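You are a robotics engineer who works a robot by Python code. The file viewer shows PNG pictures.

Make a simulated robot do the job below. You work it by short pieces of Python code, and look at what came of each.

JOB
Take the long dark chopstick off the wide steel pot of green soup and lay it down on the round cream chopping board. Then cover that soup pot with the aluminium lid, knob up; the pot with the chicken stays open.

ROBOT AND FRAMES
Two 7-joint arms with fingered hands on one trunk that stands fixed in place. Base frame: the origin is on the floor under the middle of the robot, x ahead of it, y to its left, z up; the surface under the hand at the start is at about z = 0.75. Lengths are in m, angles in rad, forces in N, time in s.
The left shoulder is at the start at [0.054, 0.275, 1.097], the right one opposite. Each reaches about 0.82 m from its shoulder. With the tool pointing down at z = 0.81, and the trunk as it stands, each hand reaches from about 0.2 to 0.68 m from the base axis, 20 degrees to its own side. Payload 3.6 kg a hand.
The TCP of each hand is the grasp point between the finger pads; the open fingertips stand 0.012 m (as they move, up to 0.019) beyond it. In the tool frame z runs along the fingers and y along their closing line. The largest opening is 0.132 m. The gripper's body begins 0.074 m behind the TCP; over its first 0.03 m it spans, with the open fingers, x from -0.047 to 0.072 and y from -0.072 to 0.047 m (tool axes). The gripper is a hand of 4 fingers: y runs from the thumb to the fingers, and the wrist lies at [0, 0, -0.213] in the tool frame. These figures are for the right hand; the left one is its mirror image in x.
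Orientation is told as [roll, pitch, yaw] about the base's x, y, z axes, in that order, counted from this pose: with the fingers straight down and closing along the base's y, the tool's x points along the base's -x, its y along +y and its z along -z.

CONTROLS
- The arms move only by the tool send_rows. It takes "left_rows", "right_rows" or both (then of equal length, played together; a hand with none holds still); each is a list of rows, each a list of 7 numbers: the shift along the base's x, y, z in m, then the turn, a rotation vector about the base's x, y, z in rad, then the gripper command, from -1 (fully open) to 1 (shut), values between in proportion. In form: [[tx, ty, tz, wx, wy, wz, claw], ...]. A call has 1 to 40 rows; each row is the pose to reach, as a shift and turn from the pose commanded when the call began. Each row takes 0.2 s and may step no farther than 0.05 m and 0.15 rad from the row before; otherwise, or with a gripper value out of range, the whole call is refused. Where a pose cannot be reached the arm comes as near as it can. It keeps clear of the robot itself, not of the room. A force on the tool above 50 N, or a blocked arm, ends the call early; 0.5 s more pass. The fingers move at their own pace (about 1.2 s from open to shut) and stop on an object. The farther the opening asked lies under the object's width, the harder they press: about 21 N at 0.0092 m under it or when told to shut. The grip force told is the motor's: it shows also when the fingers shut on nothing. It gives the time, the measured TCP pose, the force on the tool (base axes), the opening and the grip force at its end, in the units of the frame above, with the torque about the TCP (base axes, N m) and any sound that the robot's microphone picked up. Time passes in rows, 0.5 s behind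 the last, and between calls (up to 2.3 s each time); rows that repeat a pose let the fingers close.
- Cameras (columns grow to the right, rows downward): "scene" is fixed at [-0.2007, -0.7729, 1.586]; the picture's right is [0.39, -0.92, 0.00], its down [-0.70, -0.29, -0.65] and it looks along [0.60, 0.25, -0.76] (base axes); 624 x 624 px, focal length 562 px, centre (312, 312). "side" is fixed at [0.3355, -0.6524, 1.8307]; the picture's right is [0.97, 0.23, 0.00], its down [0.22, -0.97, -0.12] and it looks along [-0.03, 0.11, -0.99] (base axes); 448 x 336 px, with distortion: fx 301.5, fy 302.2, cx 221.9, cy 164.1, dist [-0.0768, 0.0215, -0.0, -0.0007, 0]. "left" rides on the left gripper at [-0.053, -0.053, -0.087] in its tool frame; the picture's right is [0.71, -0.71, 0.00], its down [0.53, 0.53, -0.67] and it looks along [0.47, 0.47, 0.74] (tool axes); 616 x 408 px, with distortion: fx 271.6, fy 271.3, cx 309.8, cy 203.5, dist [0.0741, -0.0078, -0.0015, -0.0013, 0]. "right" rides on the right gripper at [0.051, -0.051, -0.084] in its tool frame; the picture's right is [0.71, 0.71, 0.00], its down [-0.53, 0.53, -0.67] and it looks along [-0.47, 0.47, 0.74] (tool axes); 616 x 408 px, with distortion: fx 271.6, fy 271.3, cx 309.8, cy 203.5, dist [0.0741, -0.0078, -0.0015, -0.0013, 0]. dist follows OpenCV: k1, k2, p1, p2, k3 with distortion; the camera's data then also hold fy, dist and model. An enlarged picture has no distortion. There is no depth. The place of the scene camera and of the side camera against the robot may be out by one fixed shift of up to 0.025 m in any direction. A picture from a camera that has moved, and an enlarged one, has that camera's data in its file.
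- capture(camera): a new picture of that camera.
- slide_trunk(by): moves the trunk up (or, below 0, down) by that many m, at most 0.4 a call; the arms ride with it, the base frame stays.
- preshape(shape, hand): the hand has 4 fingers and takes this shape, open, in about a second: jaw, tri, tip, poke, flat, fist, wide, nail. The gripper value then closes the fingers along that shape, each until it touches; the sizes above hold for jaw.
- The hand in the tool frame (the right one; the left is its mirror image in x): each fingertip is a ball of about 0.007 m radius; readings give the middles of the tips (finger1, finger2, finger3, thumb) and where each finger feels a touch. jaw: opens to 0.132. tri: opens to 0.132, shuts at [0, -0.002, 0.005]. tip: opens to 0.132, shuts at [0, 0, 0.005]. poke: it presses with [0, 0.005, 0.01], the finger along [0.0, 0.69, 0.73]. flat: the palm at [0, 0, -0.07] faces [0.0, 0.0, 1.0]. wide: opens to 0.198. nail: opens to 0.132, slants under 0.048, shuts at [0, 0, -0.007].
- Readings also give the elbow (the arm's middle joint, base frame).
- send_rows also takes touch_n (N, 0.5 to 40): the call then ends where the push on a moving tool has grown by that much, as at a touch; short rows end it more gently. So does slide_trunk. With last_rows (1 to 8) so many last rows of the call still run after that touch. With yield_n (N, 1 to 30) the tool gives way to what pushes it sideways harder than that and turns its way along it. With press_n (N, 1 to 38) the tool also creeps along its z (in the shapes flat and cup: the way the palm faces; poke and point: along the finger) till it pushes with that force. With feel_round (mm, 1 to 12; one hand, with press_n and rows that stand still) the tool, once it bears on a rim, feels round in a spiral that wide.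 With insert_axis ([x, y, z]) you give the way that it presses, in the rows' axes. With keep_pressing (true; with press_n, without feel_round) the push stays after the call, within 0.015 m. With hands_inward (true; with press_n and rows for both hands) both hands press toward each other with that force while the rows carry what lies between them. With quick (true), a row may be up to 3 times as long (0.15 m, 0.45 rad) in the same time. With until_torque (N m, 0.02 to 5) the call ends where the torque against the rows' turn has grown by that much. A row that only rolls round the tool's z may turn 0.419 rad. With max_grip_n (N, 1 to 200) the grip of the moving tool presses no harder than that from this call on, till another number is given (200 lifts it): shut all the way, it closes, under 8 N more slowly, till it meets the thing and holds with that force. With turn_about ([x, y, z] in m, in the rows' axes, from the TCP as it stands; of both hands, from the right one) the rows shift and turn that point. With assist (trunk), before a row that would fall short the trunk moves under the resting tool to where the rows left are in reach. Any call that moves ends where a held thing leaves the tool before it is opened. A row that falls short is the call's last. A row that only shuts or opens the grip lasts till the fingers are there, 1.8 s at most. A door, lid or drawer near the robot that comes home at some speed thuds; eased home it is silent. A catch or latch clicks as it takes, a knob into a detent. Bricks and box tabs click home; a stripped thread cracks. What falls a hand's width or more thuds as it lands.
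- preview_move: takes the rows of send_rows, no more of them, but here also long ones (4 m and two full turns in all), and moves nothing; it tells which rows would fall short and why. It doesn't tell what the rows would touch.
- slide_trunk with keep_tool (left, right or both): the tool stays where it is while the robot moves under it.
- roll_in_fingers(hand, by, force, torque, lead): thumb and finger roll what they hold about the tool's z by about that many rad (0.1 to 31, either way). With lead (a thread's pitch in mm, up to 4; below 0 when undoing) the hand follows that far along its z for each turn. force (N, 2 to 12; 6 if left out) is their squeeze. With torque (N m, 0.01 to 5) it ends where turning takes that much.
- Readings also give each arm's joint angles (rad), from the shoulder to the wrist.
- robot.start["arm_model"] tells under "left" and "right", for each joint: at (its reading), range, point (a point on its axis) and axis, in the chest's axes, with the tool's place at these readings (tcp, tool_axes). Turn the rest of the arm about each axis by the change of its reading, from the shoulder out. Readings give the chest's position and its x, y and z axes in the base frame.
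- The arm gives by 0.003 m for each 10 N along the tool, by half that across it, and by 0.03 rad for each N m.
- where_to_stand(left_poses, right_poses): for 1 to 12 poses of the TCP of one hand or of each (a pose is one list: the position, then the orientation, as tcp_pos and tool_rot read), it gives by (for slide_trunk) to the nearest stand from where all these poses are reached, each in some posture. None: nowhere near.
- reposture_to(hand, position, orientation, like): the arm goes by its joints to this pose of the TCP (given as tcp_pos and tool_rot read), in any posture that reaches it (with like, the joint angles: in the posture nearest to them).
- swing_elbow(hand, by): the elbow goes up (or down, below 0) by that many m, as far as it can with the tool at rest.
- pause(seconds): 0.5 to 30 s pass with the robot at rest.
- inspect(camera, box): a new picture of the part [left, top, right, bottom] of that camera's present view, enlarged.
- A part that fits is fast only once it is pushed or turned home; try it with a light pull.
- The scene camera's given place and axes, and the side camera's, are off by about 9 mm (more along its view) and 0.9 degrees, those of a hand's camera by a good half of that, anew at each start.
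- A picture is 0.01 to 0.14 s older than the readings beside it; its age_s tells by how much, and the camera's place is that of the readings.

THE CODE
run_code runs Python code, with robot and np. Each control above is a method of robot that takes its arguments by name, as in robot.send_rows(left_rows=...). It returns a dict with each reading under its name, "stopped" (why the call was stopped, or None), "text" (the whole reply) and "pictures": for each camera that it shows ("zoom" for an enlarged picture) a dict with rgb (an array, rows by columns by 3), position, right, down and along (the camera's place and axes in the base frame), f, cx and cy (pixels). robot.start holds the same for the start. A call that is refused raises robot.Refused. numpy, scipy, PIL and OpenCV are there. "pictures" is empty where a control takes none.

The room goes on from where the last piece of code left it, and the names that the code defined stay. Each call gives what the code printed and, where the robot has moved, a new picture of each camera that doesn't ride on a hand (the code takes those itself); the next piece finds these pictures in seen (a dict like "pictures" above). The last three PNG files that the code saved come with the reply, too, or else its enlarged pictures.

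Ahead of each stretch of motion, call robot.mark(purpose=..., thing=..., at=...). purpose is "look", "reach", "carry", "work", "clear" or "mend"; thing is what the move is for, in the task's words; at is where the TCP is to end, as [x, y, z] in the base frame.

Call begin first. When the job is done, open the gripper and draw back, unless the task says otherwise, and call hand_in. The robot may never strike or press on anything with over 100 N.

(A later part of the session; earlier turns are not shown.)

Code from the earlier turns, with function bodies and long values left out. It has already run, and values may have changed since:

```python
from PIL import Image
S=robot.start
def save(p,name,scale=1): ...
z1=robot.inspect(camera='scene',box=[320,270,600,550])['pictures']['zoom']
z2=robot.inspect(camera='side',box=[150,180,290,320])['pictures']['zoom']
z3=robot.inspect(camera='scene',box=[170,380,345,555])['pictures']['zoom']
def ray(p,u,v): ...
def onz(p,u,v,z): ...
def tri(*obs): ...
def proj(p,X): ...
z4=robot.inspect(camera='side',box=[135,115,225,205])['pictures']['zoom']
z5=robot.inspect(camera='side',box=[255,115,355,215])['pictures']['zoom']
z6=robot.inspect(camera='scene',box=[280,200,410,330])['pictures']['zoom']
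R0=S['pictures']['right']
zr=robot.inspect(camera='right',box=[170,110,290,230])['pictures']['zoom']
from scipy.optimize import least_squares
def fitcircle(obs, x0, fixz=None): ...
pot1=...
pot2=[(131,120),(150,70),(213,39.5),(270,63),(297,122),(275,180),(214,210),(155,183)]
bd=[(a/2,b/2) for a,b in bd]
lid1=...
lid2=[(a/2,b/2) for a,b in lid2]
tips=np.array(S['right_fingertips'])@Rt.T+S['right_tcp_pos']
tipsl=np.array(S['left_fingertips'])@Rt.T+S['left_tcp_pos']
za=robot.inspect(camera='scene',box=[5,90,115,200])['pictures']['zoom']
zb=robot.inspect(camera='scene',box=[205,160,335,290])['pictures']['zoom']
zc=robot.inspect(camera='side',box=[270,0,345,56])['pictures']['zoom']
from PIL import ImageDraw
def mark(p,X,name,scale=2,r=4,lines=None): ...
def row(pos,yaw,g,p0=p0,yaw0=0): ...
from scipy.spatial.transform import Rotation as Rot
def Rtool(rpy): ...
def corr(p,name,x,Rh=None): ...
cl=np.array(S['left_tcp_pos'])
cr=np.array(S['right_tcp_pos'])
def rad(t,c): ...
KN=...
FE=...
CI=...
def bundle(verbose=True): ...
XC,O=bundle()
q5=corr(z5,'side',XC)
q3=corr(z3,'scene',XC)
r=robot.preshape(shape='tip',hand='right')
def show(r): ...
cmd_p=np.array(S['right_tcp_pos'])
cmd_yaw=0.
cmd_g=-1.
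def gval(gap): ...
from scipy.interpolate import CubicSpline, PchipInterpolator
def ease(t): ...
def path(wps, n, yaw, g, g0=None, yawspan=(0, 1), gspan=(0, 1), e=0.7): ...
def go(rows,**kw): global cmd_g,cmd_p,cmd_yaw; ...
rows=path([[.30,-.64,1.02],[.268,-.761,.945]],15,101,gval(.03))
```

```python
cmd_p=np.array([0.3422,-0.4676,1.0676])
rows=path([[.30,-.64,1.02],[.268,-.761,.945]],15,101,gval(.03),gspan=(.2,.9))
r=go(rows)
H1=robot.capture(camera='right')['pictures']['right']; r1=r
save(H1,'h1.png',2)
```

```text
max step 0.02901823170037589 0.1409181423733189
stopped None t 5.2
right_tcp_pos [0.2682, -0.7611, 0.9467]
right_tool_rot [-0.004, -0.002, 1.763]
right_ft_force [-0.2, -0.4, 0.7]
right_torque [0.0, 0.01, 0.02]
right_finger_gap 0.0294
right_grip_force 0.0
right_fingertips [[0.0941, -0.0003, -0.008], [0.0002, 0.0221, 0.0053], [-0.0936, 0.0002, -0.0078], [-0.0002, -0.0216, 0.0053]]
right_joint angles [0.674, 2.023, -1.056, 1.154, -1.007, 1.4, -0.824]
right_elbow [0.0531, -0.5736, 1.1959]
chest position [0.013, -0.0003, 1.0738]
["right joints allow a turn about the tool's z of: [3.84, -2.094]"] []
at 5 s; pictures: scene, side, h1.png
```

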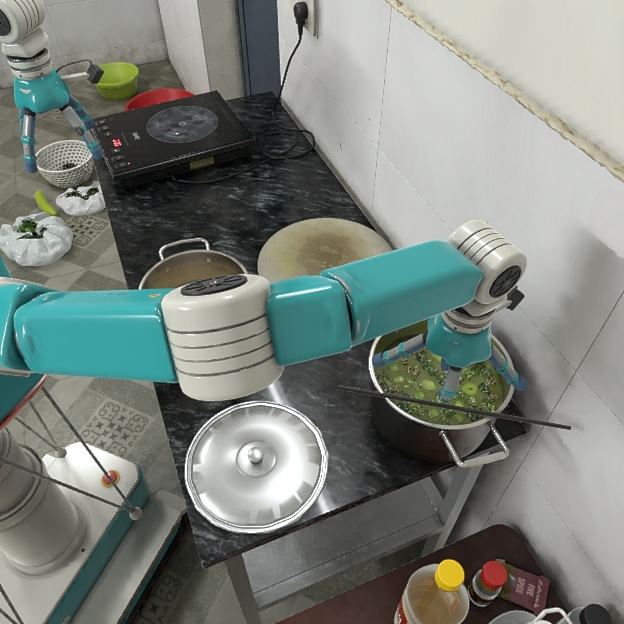

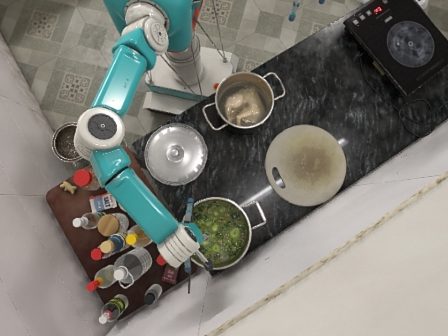

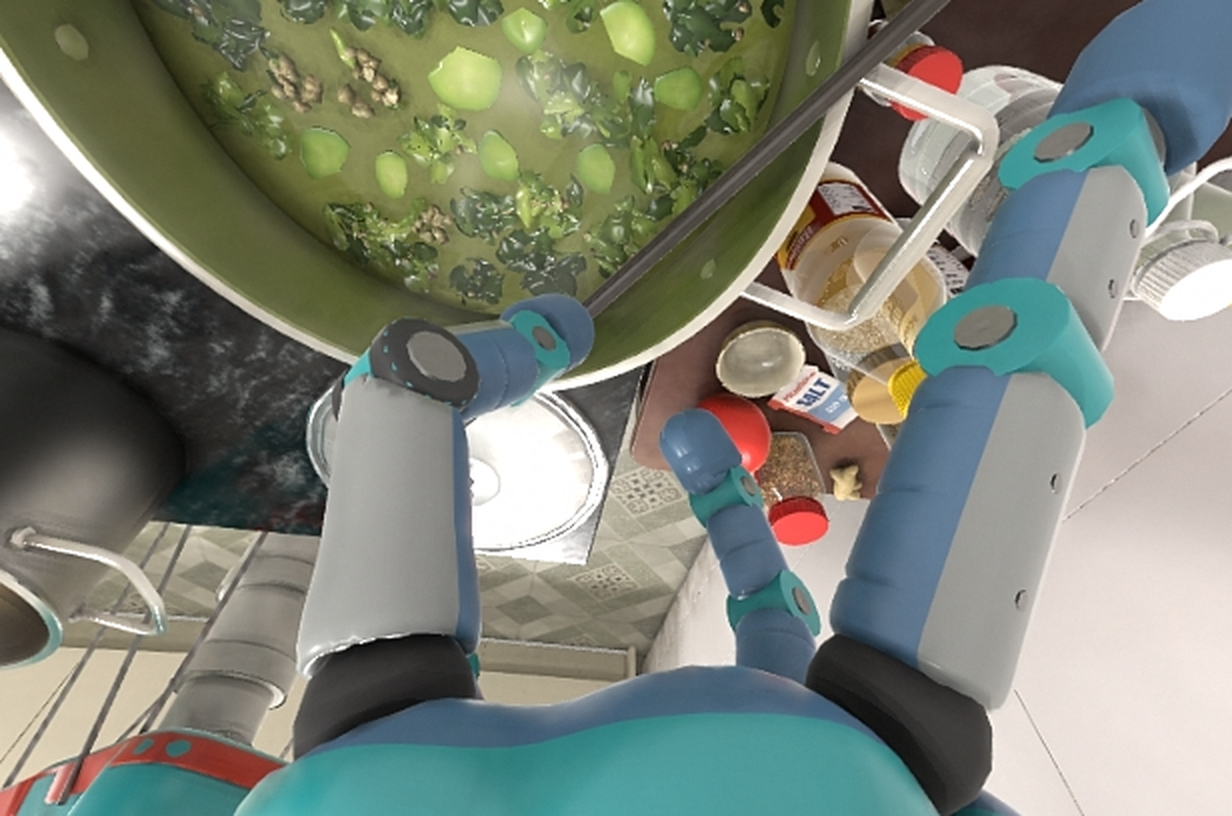

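```python
def tipsof(r): return np.array(r['right_fingertips'])@Rtool(r['right_tool_rot']).T+r['right_tcp_pos']
T1=tipsof(r1);print(T1)
y1=robot.inspect(camera='scene',box=[360,300,540,480])['pictures']['zoom']
y2=robot.inspect(camera='side',box=[126,118,226,193])['pictures']['zoom']
y3=robot.inspect(camera='right',box=[250,0,530,200])['pictures']['zoom']
chop=np.array([O['near']+(O['far']-O['near'])*t for t in np.linspace(0,1,21)])
def circ(c,n=36): a=np.linspace(0,2*np.pi,n,endpoint=False); return np.c_[c[0]+c[3]*np.cos(a),c[1]+c[3]*np.sin(a),np.full(n,c[2])]
mark(corr(y1,'scene',XC),np.r_[T1,chop,circ(O['pot'])],'y1.png',2)
mark(corr(y2,'side',XC),circ(O['lid']),'y2.png',2.5)
mark(corr(y3,'hand',XC),np.r_[T1,chop,circ(O['pot'])],'y3.png',2)
print(y1['rgb'].shape,y2['rgb'].shape,y3['rgb'].shape)
```

```text
[[ 0.2864 -0.8534  0.9545]
 [ 0.2466 -0.7655  0.9413]
 [ 0.2501 -0.6693  0.9547]
 [ 0.2894 -0.7568  0.9415]]
(624, 624, 3) (333, 448, 3) (411, 616, 3)
at 5 s; pictures: y1.png, y2.png, y3.png
```

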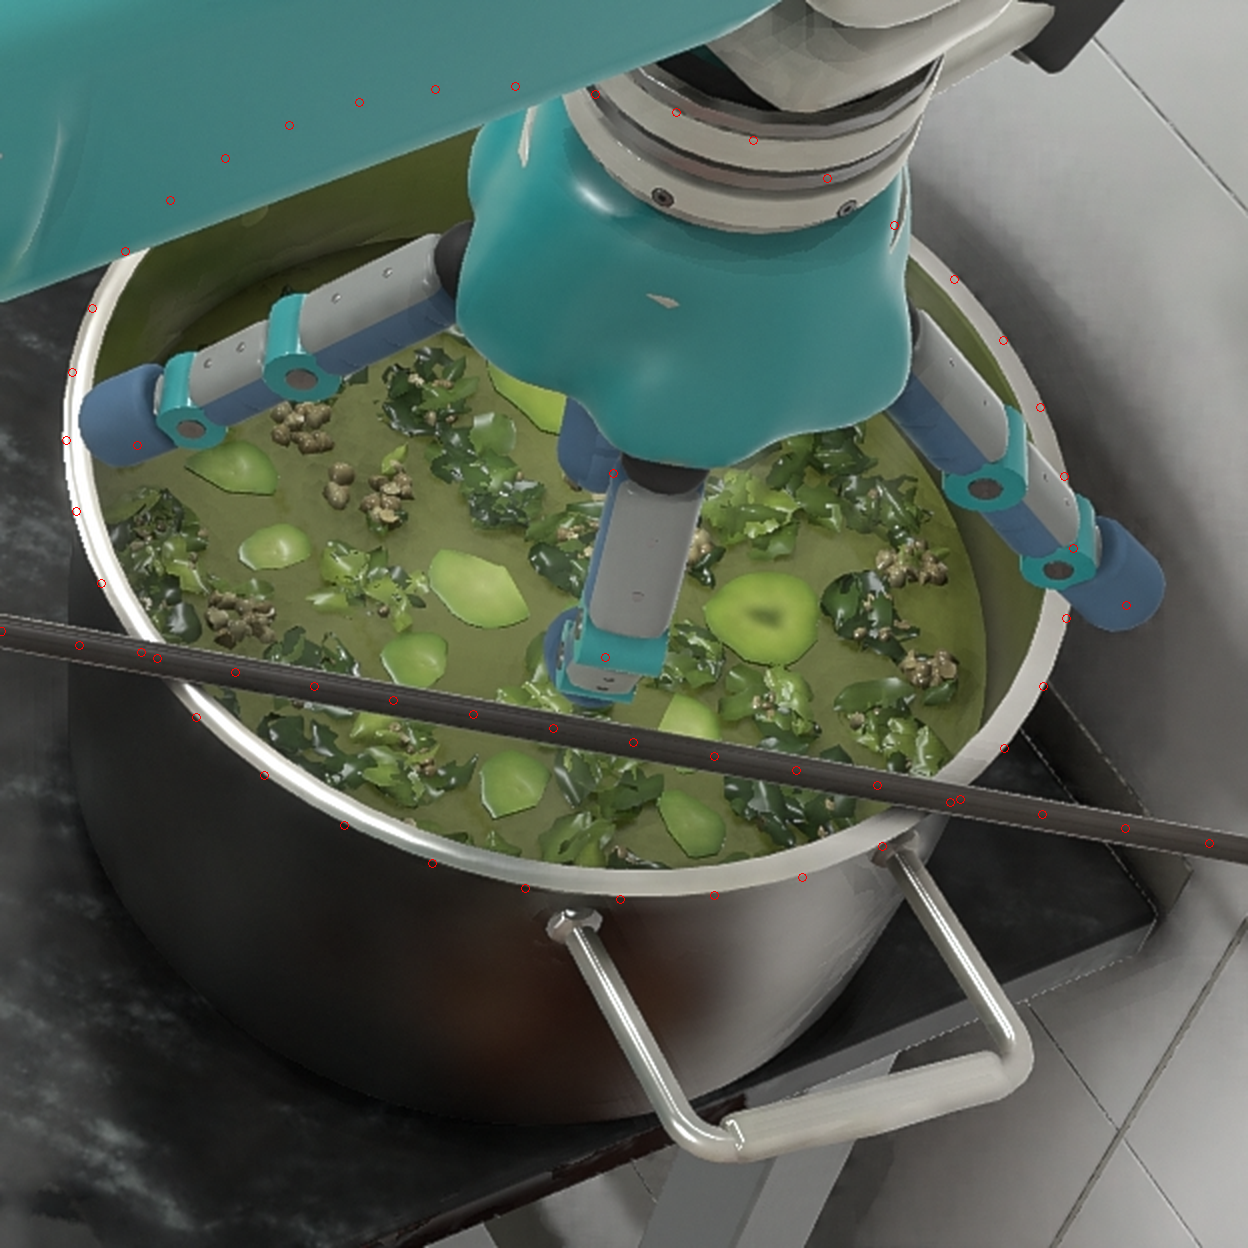

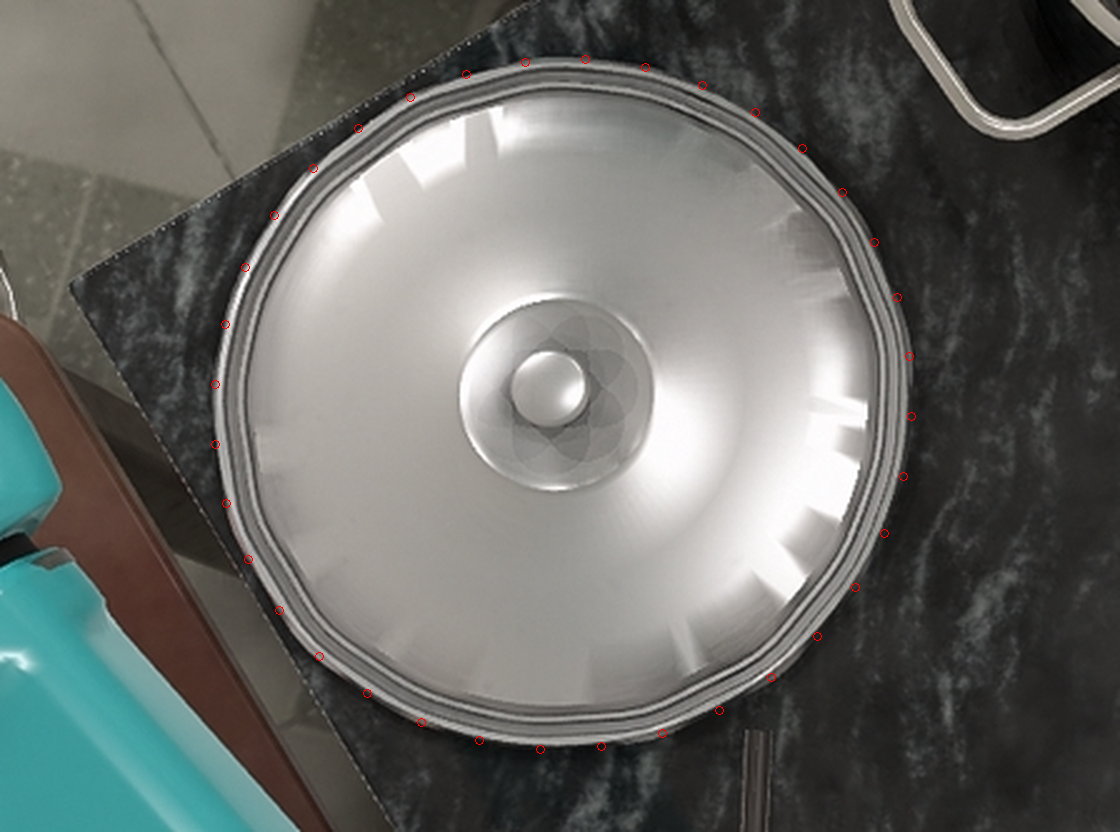

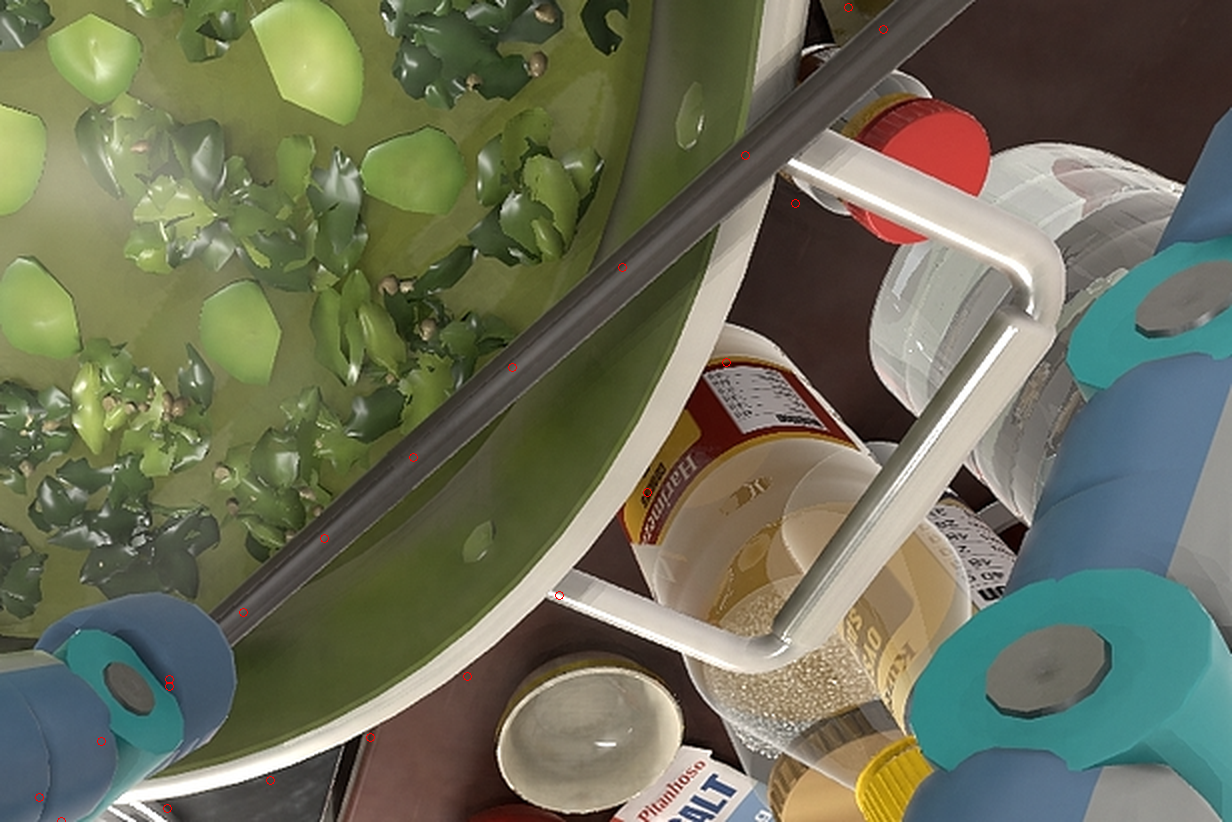

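```python
def h(pts,s): return [((a+.5)/s-.5,(b+.5)/s-.5) for a,b in pts]
c1=np.array(r1['right_tcp_pos'])
KN+=[('scene',y1,127/2,428/2,T1[2],np.zeros(3)),('scene',y1,1121/2,590/2,T1[0],np.zeros(3)),('scene',y1,591/2,655/2,T1[1],rad(T1[1],c1))]
CI['pot'][0].append(('hand',y3,h([(808,10),(790,120),(757,230),(690,390),(610,525),(520,610),(420,690),(300,762),(160,800)],2)))
CI['pot'][0].append(('hand',H1,h([(2,78),(60,153),(130,220),(230,297),(340,358)],2)))
CI['pot'][0].append(('scene',y1,h([(64,420),(82,315),(92,560),(200,717),(345,820),(525,884),(640,895),(800,868),(1005,745),(1045,680),(1040,400),(958,280)],2)))
CI['lid'][0].append(('side',y2,h([(213,395),(240,268),(315,165),(420,90),(560,57),(700,86),(835,185),(897,300),(910,395),(880,535),(770,675),(660,733),(545,745),(420,720),(315,650),(245,550)],2.5)))
FE['knob']=[('side',y2,549/2.5,388/2.5),('scene',z3,305.5,265)]
FE['near']=[('scene',z1,40,261),('side',z4,548/2,510/2),('side',y2,758/2.5,730/2.5)]
LI=[('hand',y3,h([(945,0),(745,160),(622,268),(513,366),(413,455),(324,537),(243,612)],2)),('scene',y1,h([(2,632),(315,686),(633,742),(960,798),(1240,847)],2))]
def bundle(verbose=True):
    fn=list(FE);cn=list(CI)
    x0=np.zeros(23)
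    for k in fn: x0=np.r_[x0,tri(*[(p,u,v) for n,p,u,v in FE[k]])[0]]
    for k in cn: x0=np.r_[x0,CI[k][1]]
    sig=np.r_[[.012]*3,[.006]*3,[.009]*3,[.006]*3,[.009]*3,[.003]*3,[.006]*3,.002,.002]
    def perp(q,u,v,X):
        o,d=ray(q,u,v); e=X-o; return e-d*(e@d)
    def res(x):
        r=list(x[:23]/sig)
        for n,p,u,v,X,rd in KN:
            r+=list(perp(corr(p,n,x),u,v,X+rd*x[21]+np.array([0,0,x[22]]))/(.0015))
        i=23;P={}
        for k in fn:
            for n,p,u,v in FE[k]: r+=list(perp(corr(p,n,x),u,v,x[i:i+3])/(.0008))
            P[k]=x[i:i+3];i+=3
        L=P['far']-P['near']
        for n,p,pts in LI:
            q=corr(p,n,x)
            for u,v in pts:
                o,d=ray(q,u,v); m=np.cross(d,L); r.append((P['near']-o)@m/np.linalg.norm(m)/.001)
        for k in cn:
            for n,p,pts in CI[k][0]:
                q=corr(p,n,x)
                for u,v in pts:
                    Q=onz(q,u,v,x[i+2]); r.append((np.hypot(Q[0]-x[i],Q[1]-x[i+1])-x[i+3])/.0015)
            i+=4
        return np.array(r)
    s=least_squares(res,x0,x_scale=.01); x=s.x
    C=np.sqrt(np.diag(np.linalg.inv(s.jac.T@s.jac)))
    out={};i=23
    for k in fn: out[k]=x[i:i+3]; verbose and print(k,x[i:i+3],C[i:i+3]); i+=3
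    for k in cn: out[k]=x[i:i+4]; verbose and print(k,x[i:i+4],C[i:i+4]); i+=4
    if verbose: print('cams',x[:23],'rms',np.sqrt(np.mean(s.fun**2)),'max',np.abs(s.fun).max())
    return x[:23],out
XC,O=bundle()
mark(corr(H1,'hand',XC),np.r_[T1,circ(O['pot'],72),circ(O['lid']),[O['near']+(O['far']-O['near'])*t for t in np.linspace(0,1,41)]],'h1.png',2)
mark(corr(R0,'hand',XC),tips,'r0.png',2)
```

```text
speck [ 0.5977 -0.4555  0.7561] [0.0022 0.0012 0.0038]
sliver [ 0.5936 -0.4714  0.7558] [0.0021 0.0011 0.0038]
near [ 0.2395 -0.616   0.8764] [0.0008 0.0008 0.0022]
far [ 0.3009 -0.9408  0.8754] [0.0012 0.0013 0.0025]
knob [ 0.1403 -0.5218  0.7744] [0.0012 0.0011 0.0031]
pot [ 0.3401 -0.7474  0.8702  0.1095] [0.0009 0.0008 0.002  0.0004]
lid [ 0.1403 -0.5213  0.7489  0.1128] [0.0012 0.001  0.0029 0.0004]
cams [-0.0023  0.0095 -0.014  -0.0018  0.0035 -0.0001  0.0053 -0.0087 -0.0028
  0.0012 -0.0011 -0.0034  0.0019 -0.0017 -0.0077 -0.0029 -0.0016 -0.0101
  0.0097 -0.003  -0.0043  0.0019 -0.0025] rms 0.5892665517715473 max 3.360777229411648
at 5 s; pictures: h1.png, r0.png
```

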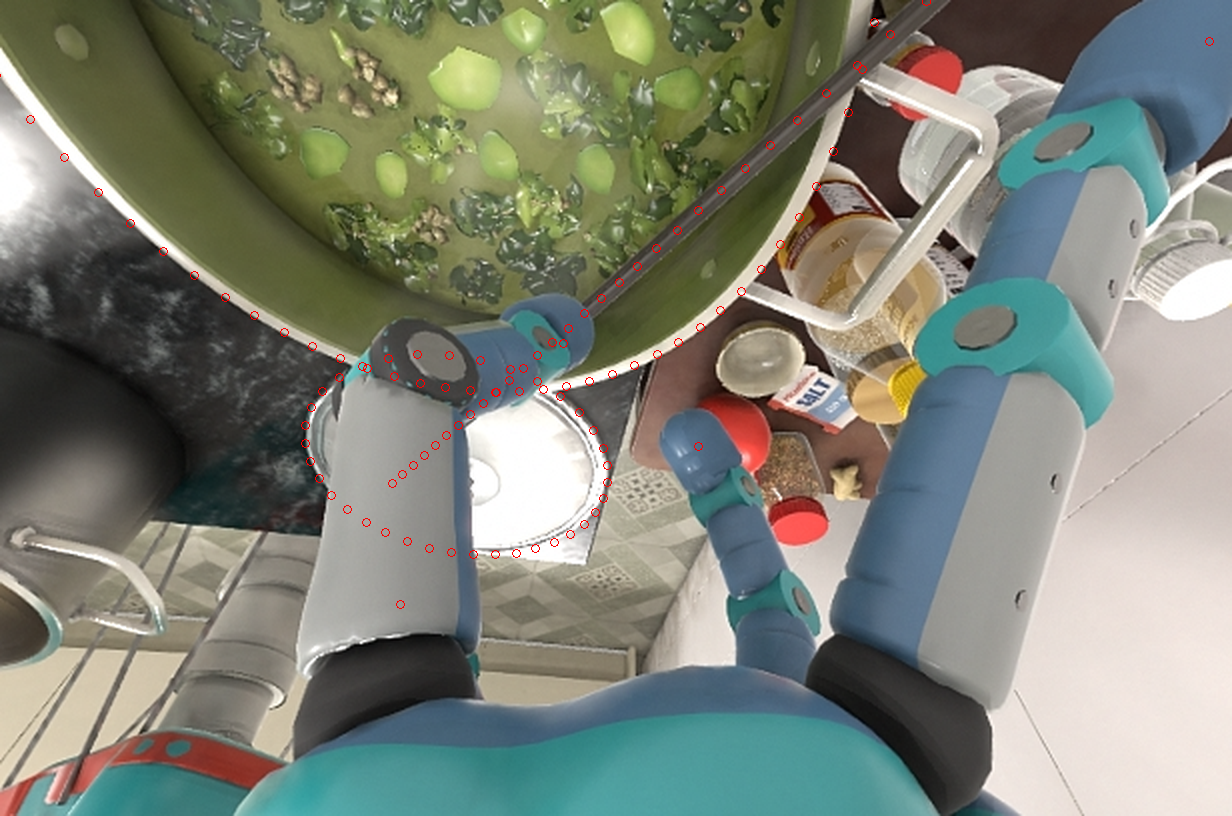

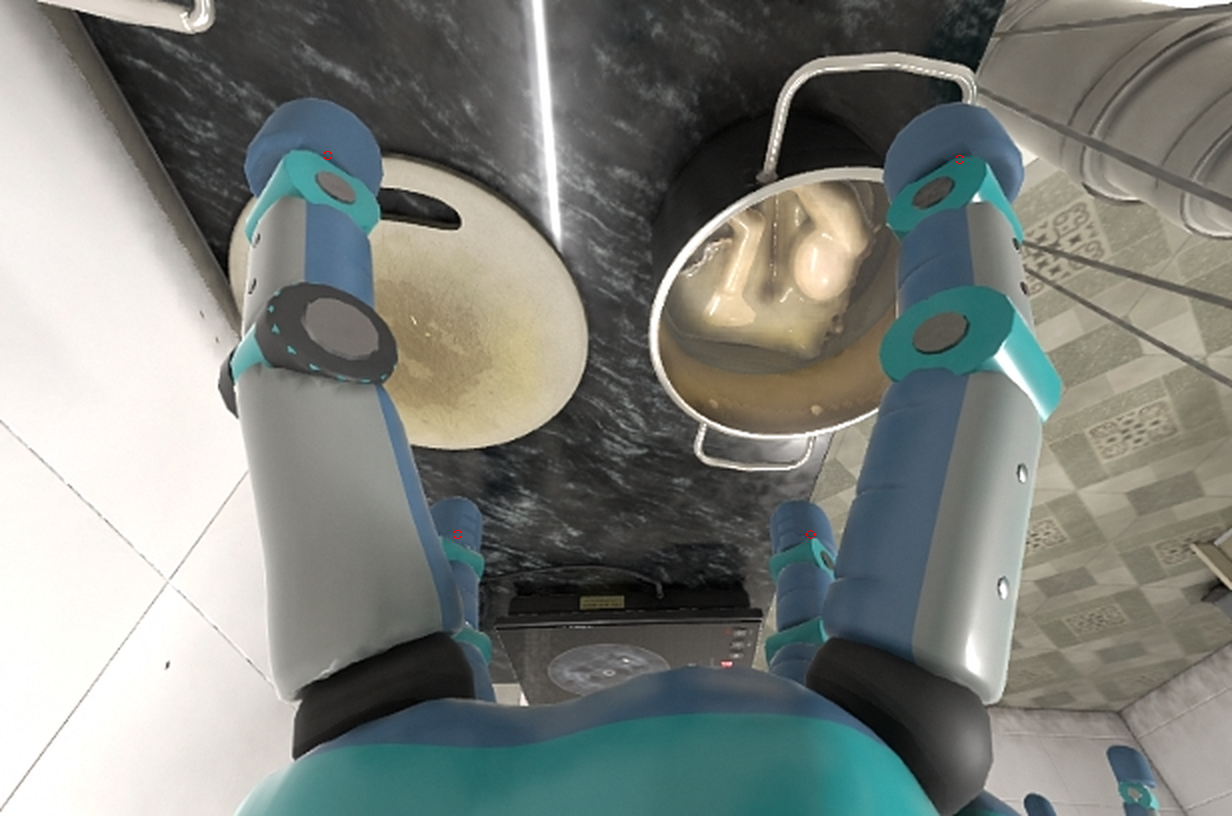

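```python
cmd_p=np.array([0.2682,-0.7611,0.9462])
rows=path([[.2672,-.7613,.889]],7,101,gval(.018),gspan=(0,.5))
r2=go(rows)
H2=robot.capture(camera='right')['pictures']['right']
T2=tipsof(r2)
chop=np.array([O['near']+(O['far']-O['near'])*t for t in np.linspace(0,1,41)])
mark(corr(H2,'hand',XC),np.r_[T2,circ(O['pot'],72),chop],'h2.png',2)
y4=robot.inspect(camera='scene',box=[360,320,540,500])['pictures']['zoom']
mark(corr(y4,'scene',XC),np.r_[T2,chop],'y4.png',2)
```

```text
max step 0.010974805056240806 0.0
stopped None t 7.0
right_tcp_pos [0.2672, -0.7612, 0.8906]
right_tool_rot [-0.004, -0.002, 1.763]
right_ft_force [0.2, -0.6, -1.2]
right_torque [0.02, 0.0, 0.01]
right_finger_gap 0.0182
right_grip_force 0.1
right_fingertips [[0.0902, -0.0008, -0.0047], [0.0006, 0.0158, 0.0048], [-0.0962, 0.0, -0.009], [0.0005, -0.0157, 0.005]]
right_joint angles [0.611, 1.984, -1.136, 1.197, -0.96, 1.243, -0.831]
right_elbow [0.0547, -0.5759, 1.1836]
chest position [0.013, -0.0003, 1.0738]
["right joints allow a turn about the tool's z of: [3.84, -2.094]"] []
at 7 s; pictures: scene, side, h2.png, y4.png
```

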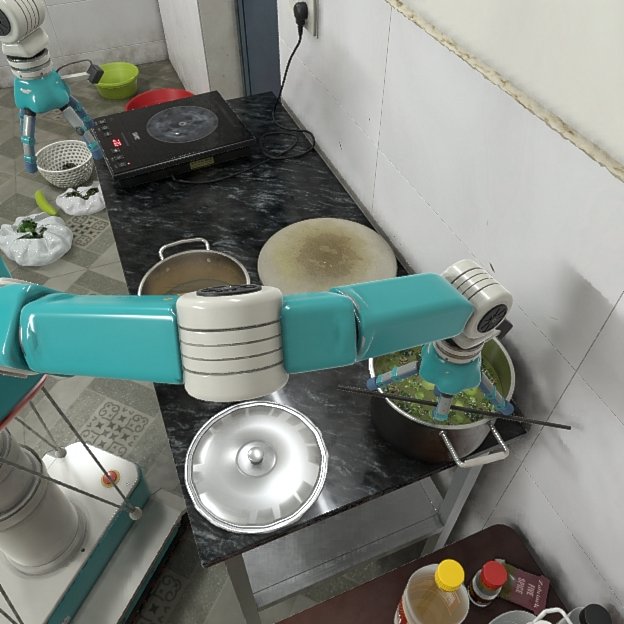

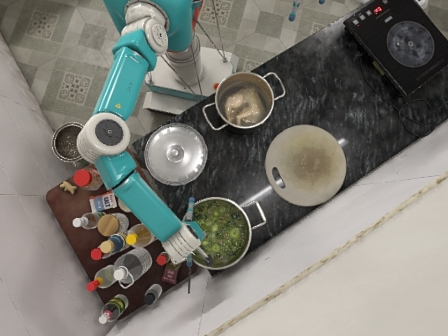

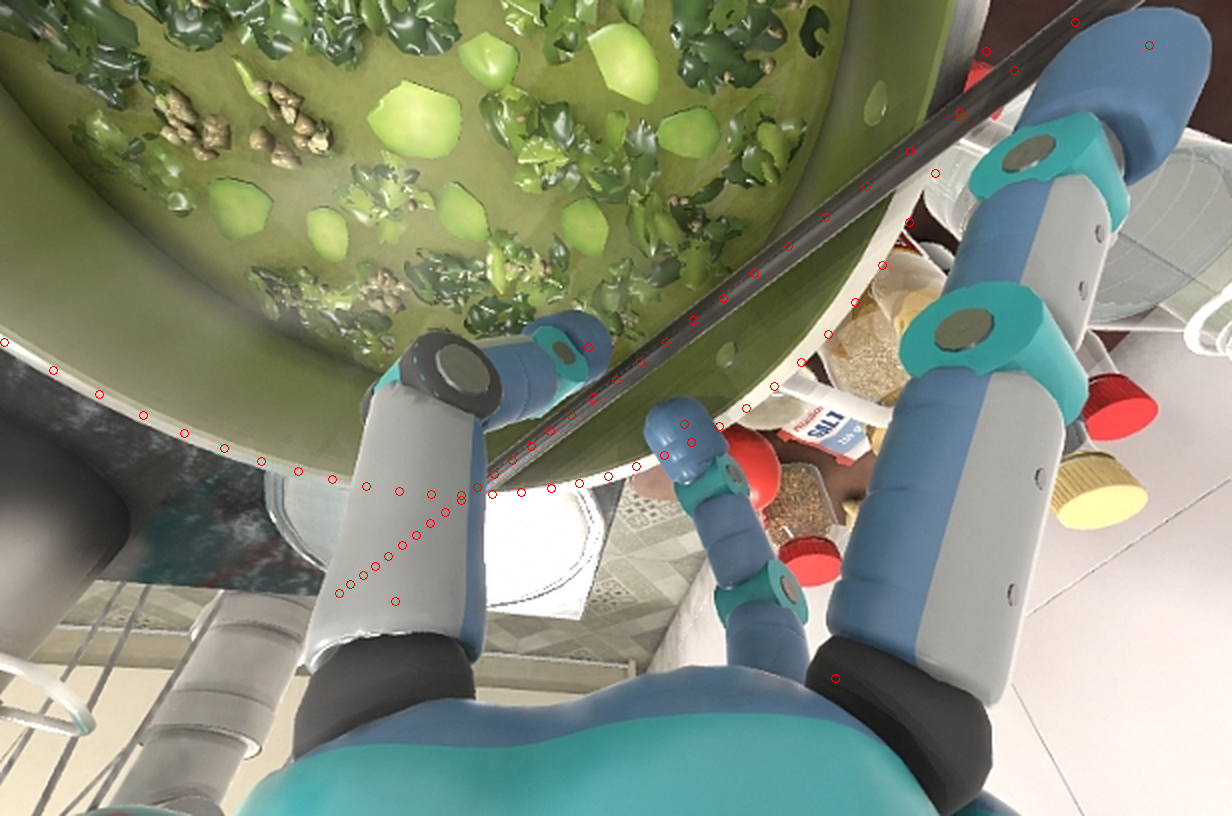

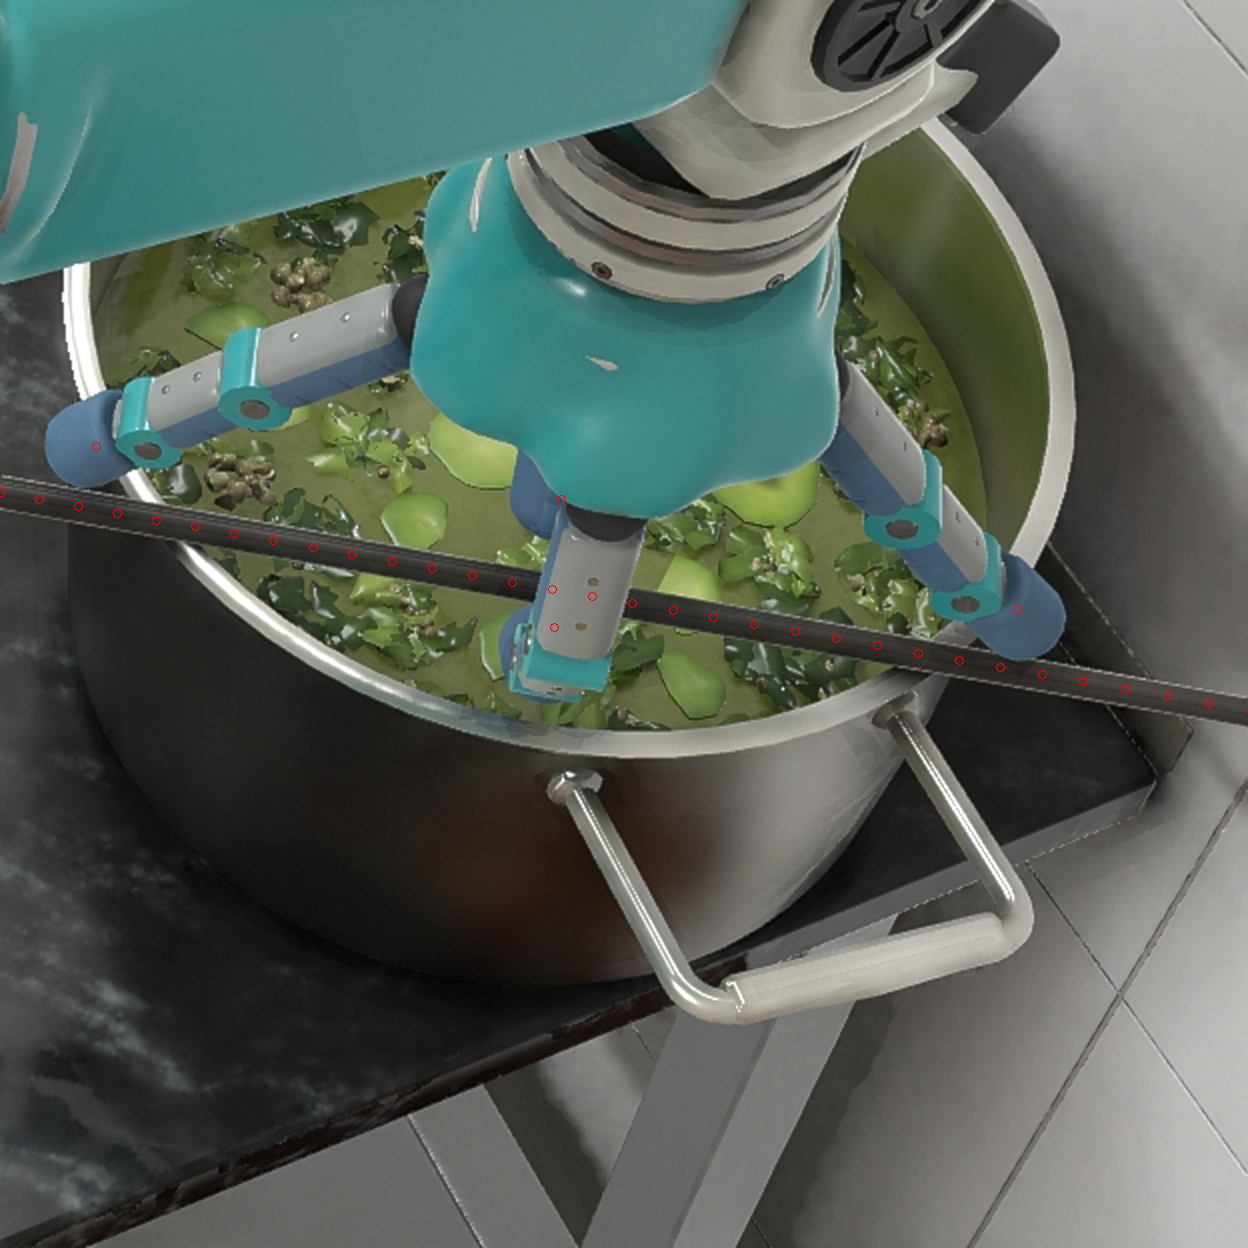

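```python
y5=robot.inspect(camera='right',box=[220,120,400,260])['pictures']['zoom']
y6=robot.inspect(camera='right',box=[400,0,616,140])['pictures']['zoom']
CI['pot'][0].append(('hand',H2,h([(992,5),(925,180),(880,265),(825,337),(745,406),(636,466),(520,490),(332,481),(184,433),(5,347)],2)))
LI.append(('hand',H2,h([(1109,0),(910,151),(788,245),(693,319),(593,399),(512,461)],2)))
FE['rivet1']=[('hand',H1,*h([(813,58)],2)[0]),('hand',H2,*h([(876,103)],2)[0])]
FE['rivet2']=[('hand',H1,*h([(708,268)],2)[0]),('hand',H2,*h([(727,354)],2)[0])]
FE['veg1']=[('hand',H1,*h([(323,152)],2)[0]),('hand',H2,*h([(240,207)],2)[0]),('scene',y1,*h([(232,468)],2)[0])]
FE['veg2']=[('hand',H1,*h([(677,88)],2)[0]),('hand',H2,*h([(688,132)],2)[0]),('scene',y1,*h([(691,820)],2)[0])]
FE['veg3']=[('hand',H1,*h([(498,155)],2)[0]),('hand',H2,*h([(462,210)],2)[0]),('scene',y1,*h([(414,659)],2)[0])]
XC,O=bundle()
chop=np.array([O['near']+(O['far']-O['near'])*t for t in np.linspace(0,1,41)])
mark(corr(y5,'hand',XC),np.r_[T2,chop],'y5.png',2)
mark(corr(y6,'hand',XC),np.r_[T2,chop],'y6.png',2)
R2=Rtool(r2['right_tool_rot']);print((chop[[5,17,18,19,29]]-r2['right_tcp_pos'])@R2)
```

```text
speck [ 0.5981 -0.4556  0.7566] [0.0021 0.0011 0.0037]
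sliver [ 0.594  -0.4715  0.7563] [0.0021 0.0011 0.0037]
near [ 0.2398 -0.6161  0.8762] [0.0008 0.0008 0.0021]
far [ 0.3013 -0.9408  0.8751] [0.0011 0.0012 0.0024]
knob [ 0.1408 -0.5218  0.7741] [0.0011 0.001  0.003 ]
rivet1 [ 0.2823 -0.8308  0.8532] [0.0035 0.0019 0.0097]
rivet2 [ 0.2461 -0.7786  0.8594] [0.0039 0.0016 0.0065]
veg1 [ 0.3441 -0.676   0.8225] [0.001  0.001  0.0024]
veg2 [ 0.2913 -0.7952  0.824 ] [0.001  0.0009 0.0025]
veg3 [ 0.3093 -0.7292  0.8227] [0.0009 0.0009 0.0024]
pot [ 0.3405 -0.7474  0.8701  0.1096] [0.0008 0.0008 0.002  0.0004]
lid [ 0.1408 -0.5214  0.7487  0.1128] [0.0011 0.001  0.0029 0.0004]
cams [-0.0031  0.0096 -0.0146 -0.0019  0.0035 -0.0008  0.0052 -0.0105 -0.0028
  0.0011 -0.0011 -0.0029  0.0016 -0.003  -0.0076 -0.002  -0.0028 -0.0115
  0.0063 -0.0046 -0.0061  0.0019 -0.0026] rms 0.5764913827257866 max 3.839501480871397
[[-0.1063 -0.0005  0.0148]
 [-0.0072 -0.      0.0149]
 [ 0.0011  0.      0.0149]
 [ 0.0093  0.0001  0.0149]
 [ 0.092   0.0005  0.015 ]]
at 7 s; pictures: y5.png, y6.png
```

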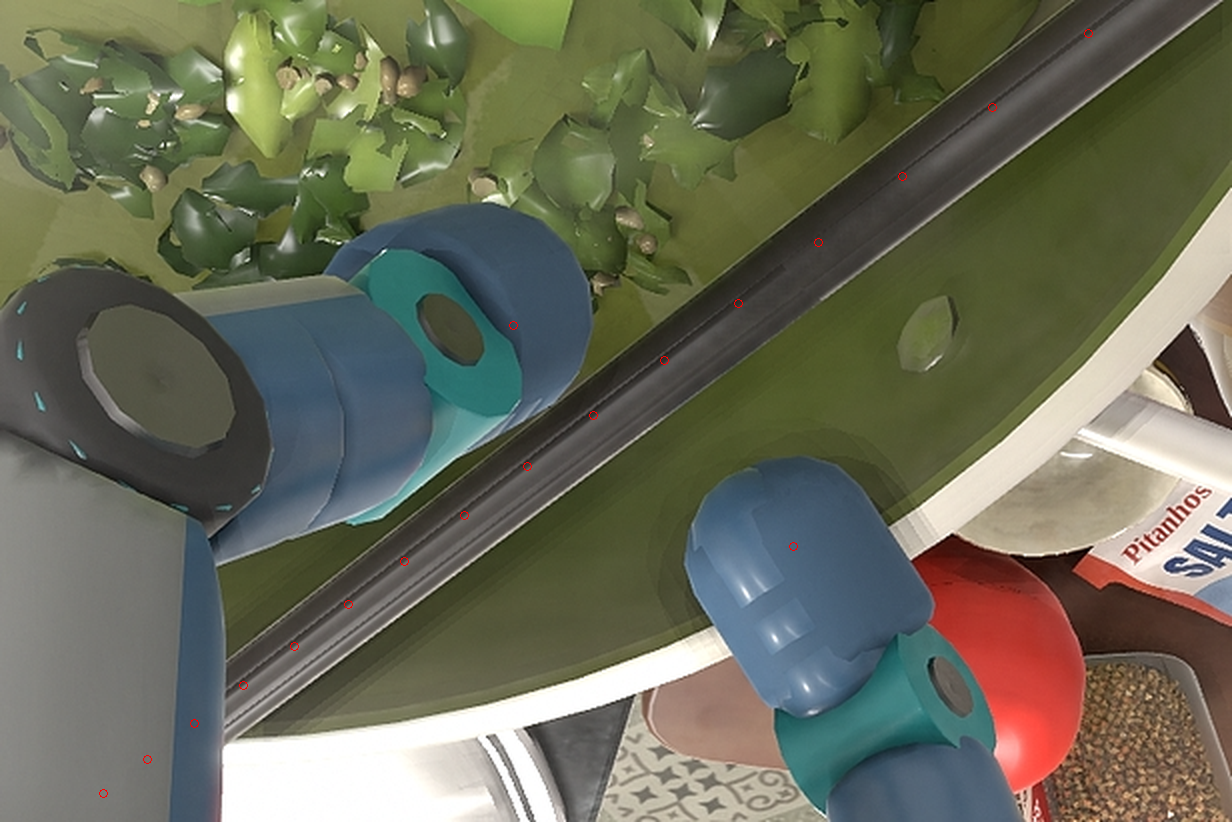

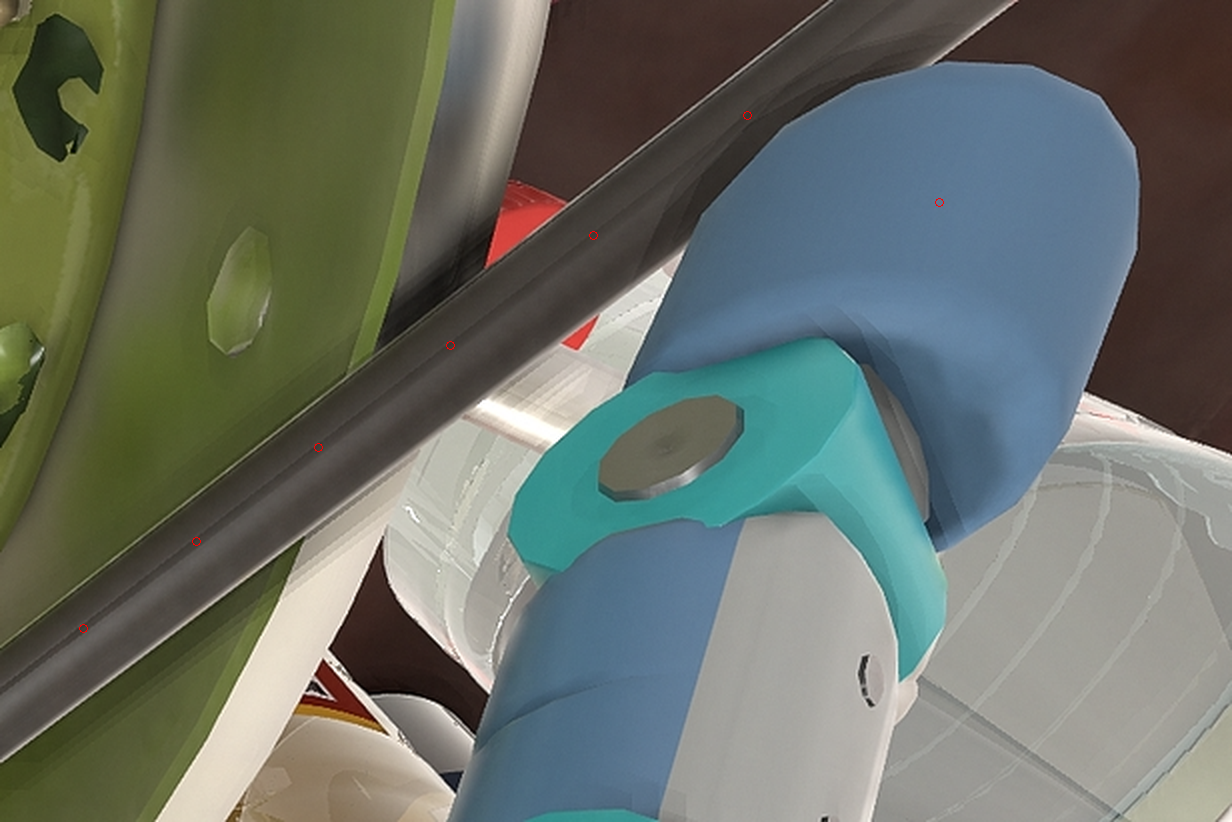

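```python
g=cmd_g
rows=[[0,0,-.004,0,0,0,g],[0,0,-.0075,0,0,0,g],[0,0,-.0085,0,0,0,g],[0,0,-.0085,0,0,0,.86],[0,0,-.0085,0,0,0,1],[0,0,-.0085,0,0,0,1]]
r3=go(rows,max_grip_n=9)
print(r3['text'])
H3=robot.capture(camera='right')['pictures']['right']
save(H3,'h3.png',2)
```

```text
stopped None t 9.3
right_tcp_pos [0.267, -0.7601, 0.8829]
right_tool_rot [-0.004, -0.003, 1.763]
right_ft_force [0.8, -0.2, 2.4]
right_torque [0.05, 0.0, 0.06]
right_finger_gap 0.0104
right_grip_force 8.9
right_fingertips [[0.0913, 0.0006, -0.0037], [-0.0007, 0.0064, 0.0031], [-0.0909, -0.0001, -0.005], [0.0005, -0.0075, 0.0042]]
right_joint angles [0.602, 1.972, -1.145, 1.197, -0.955, 1.222, -0.833]
right_elbow [0.0572, -0.579, 1.1785]
chest position [0.013, -0.0001, 1.0738]
["right joints allow a turn about the tool's z of: [3.84, -2.094]"] [('right_touch', [[0.091, -0.0001, 0.0018], [-0.0002, 0.0029, 0.0037], [-0.0909, -0.0006, -0.0001], [0.0, -0.0037, 0.0036]])]
clock: 9.3
left_tcp_pos: [0.4174, -0.0347, 1.0465]
left_tool_rot: [-0.001, 0.001, -0.001]
left_ft_force: [-0.1, 0.2, -0.1]
left_mean force: [0.04, -0.11, -0.13]
left_torque: [0.0, 0.0, -0.01]
left_finger_gap: 0.1316
left_grip_force: 0.1
left_shape: jaw
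left_fingertips: [[-0.0728, -0.0002, 0.0045], [0.0, 0.0726, 0.0046], [0.0725, -0.0001, 0.0052], [0.0, -0.0735, 0.0044]]
left_joint angles: [1.909, 0.372, -1.107, 1.353, -1.326, 1.794, -0.136]
left_elbow: [0.3492, 0.2368, 1.1919]
right_tcp_pos: [0.267, -0.7601, 0.8829]
right_tool_rot: [-0.004, -0.003, 1.763]
right_ft_force: [0.8, -0.2, 2.4]
right_mean force: [0.13, -0.12, 0.73]
right_torque: [0.05, 0.0, 0.06]
right_finger_gap: 0.0104
right_grip_force: 8.9
right_shape: tip
right_fingertips: [[0.0913, 0.0006, -0.0037], [-0.0007, 0.0064, 0.0031], [-0.0909, -0.0001, -0.005], [0.0005, -0.0075, 0.0042]]
right_touch: [[0.091, -0.0001, 0.0018], [-0.0002, 0.0029, 0.0037], [-0.0909, -0.0006, -0.0001], [0.0, -0.0037, 0.0036]]
right_joint angles: [0.602, 1.972, -1.145, 1.197, -0.955, 1.222, -0.833]
right_elbow: [0.0572, -0.579, 1.1785]
right joints allow a turn about the tool's z of: [3.84, -2.094]
trunk travel left (down, up): [-0.35, 0.326]
chest position: [0.013, -0.0001, 1.0738]
chest axes: [[0.998, 0.0, -0.0626], [0.0, 1.0, -0.0001], [0.0626, 0.0001, 0.998]]
at 9 s; pictures: scene, side, h3.png
```

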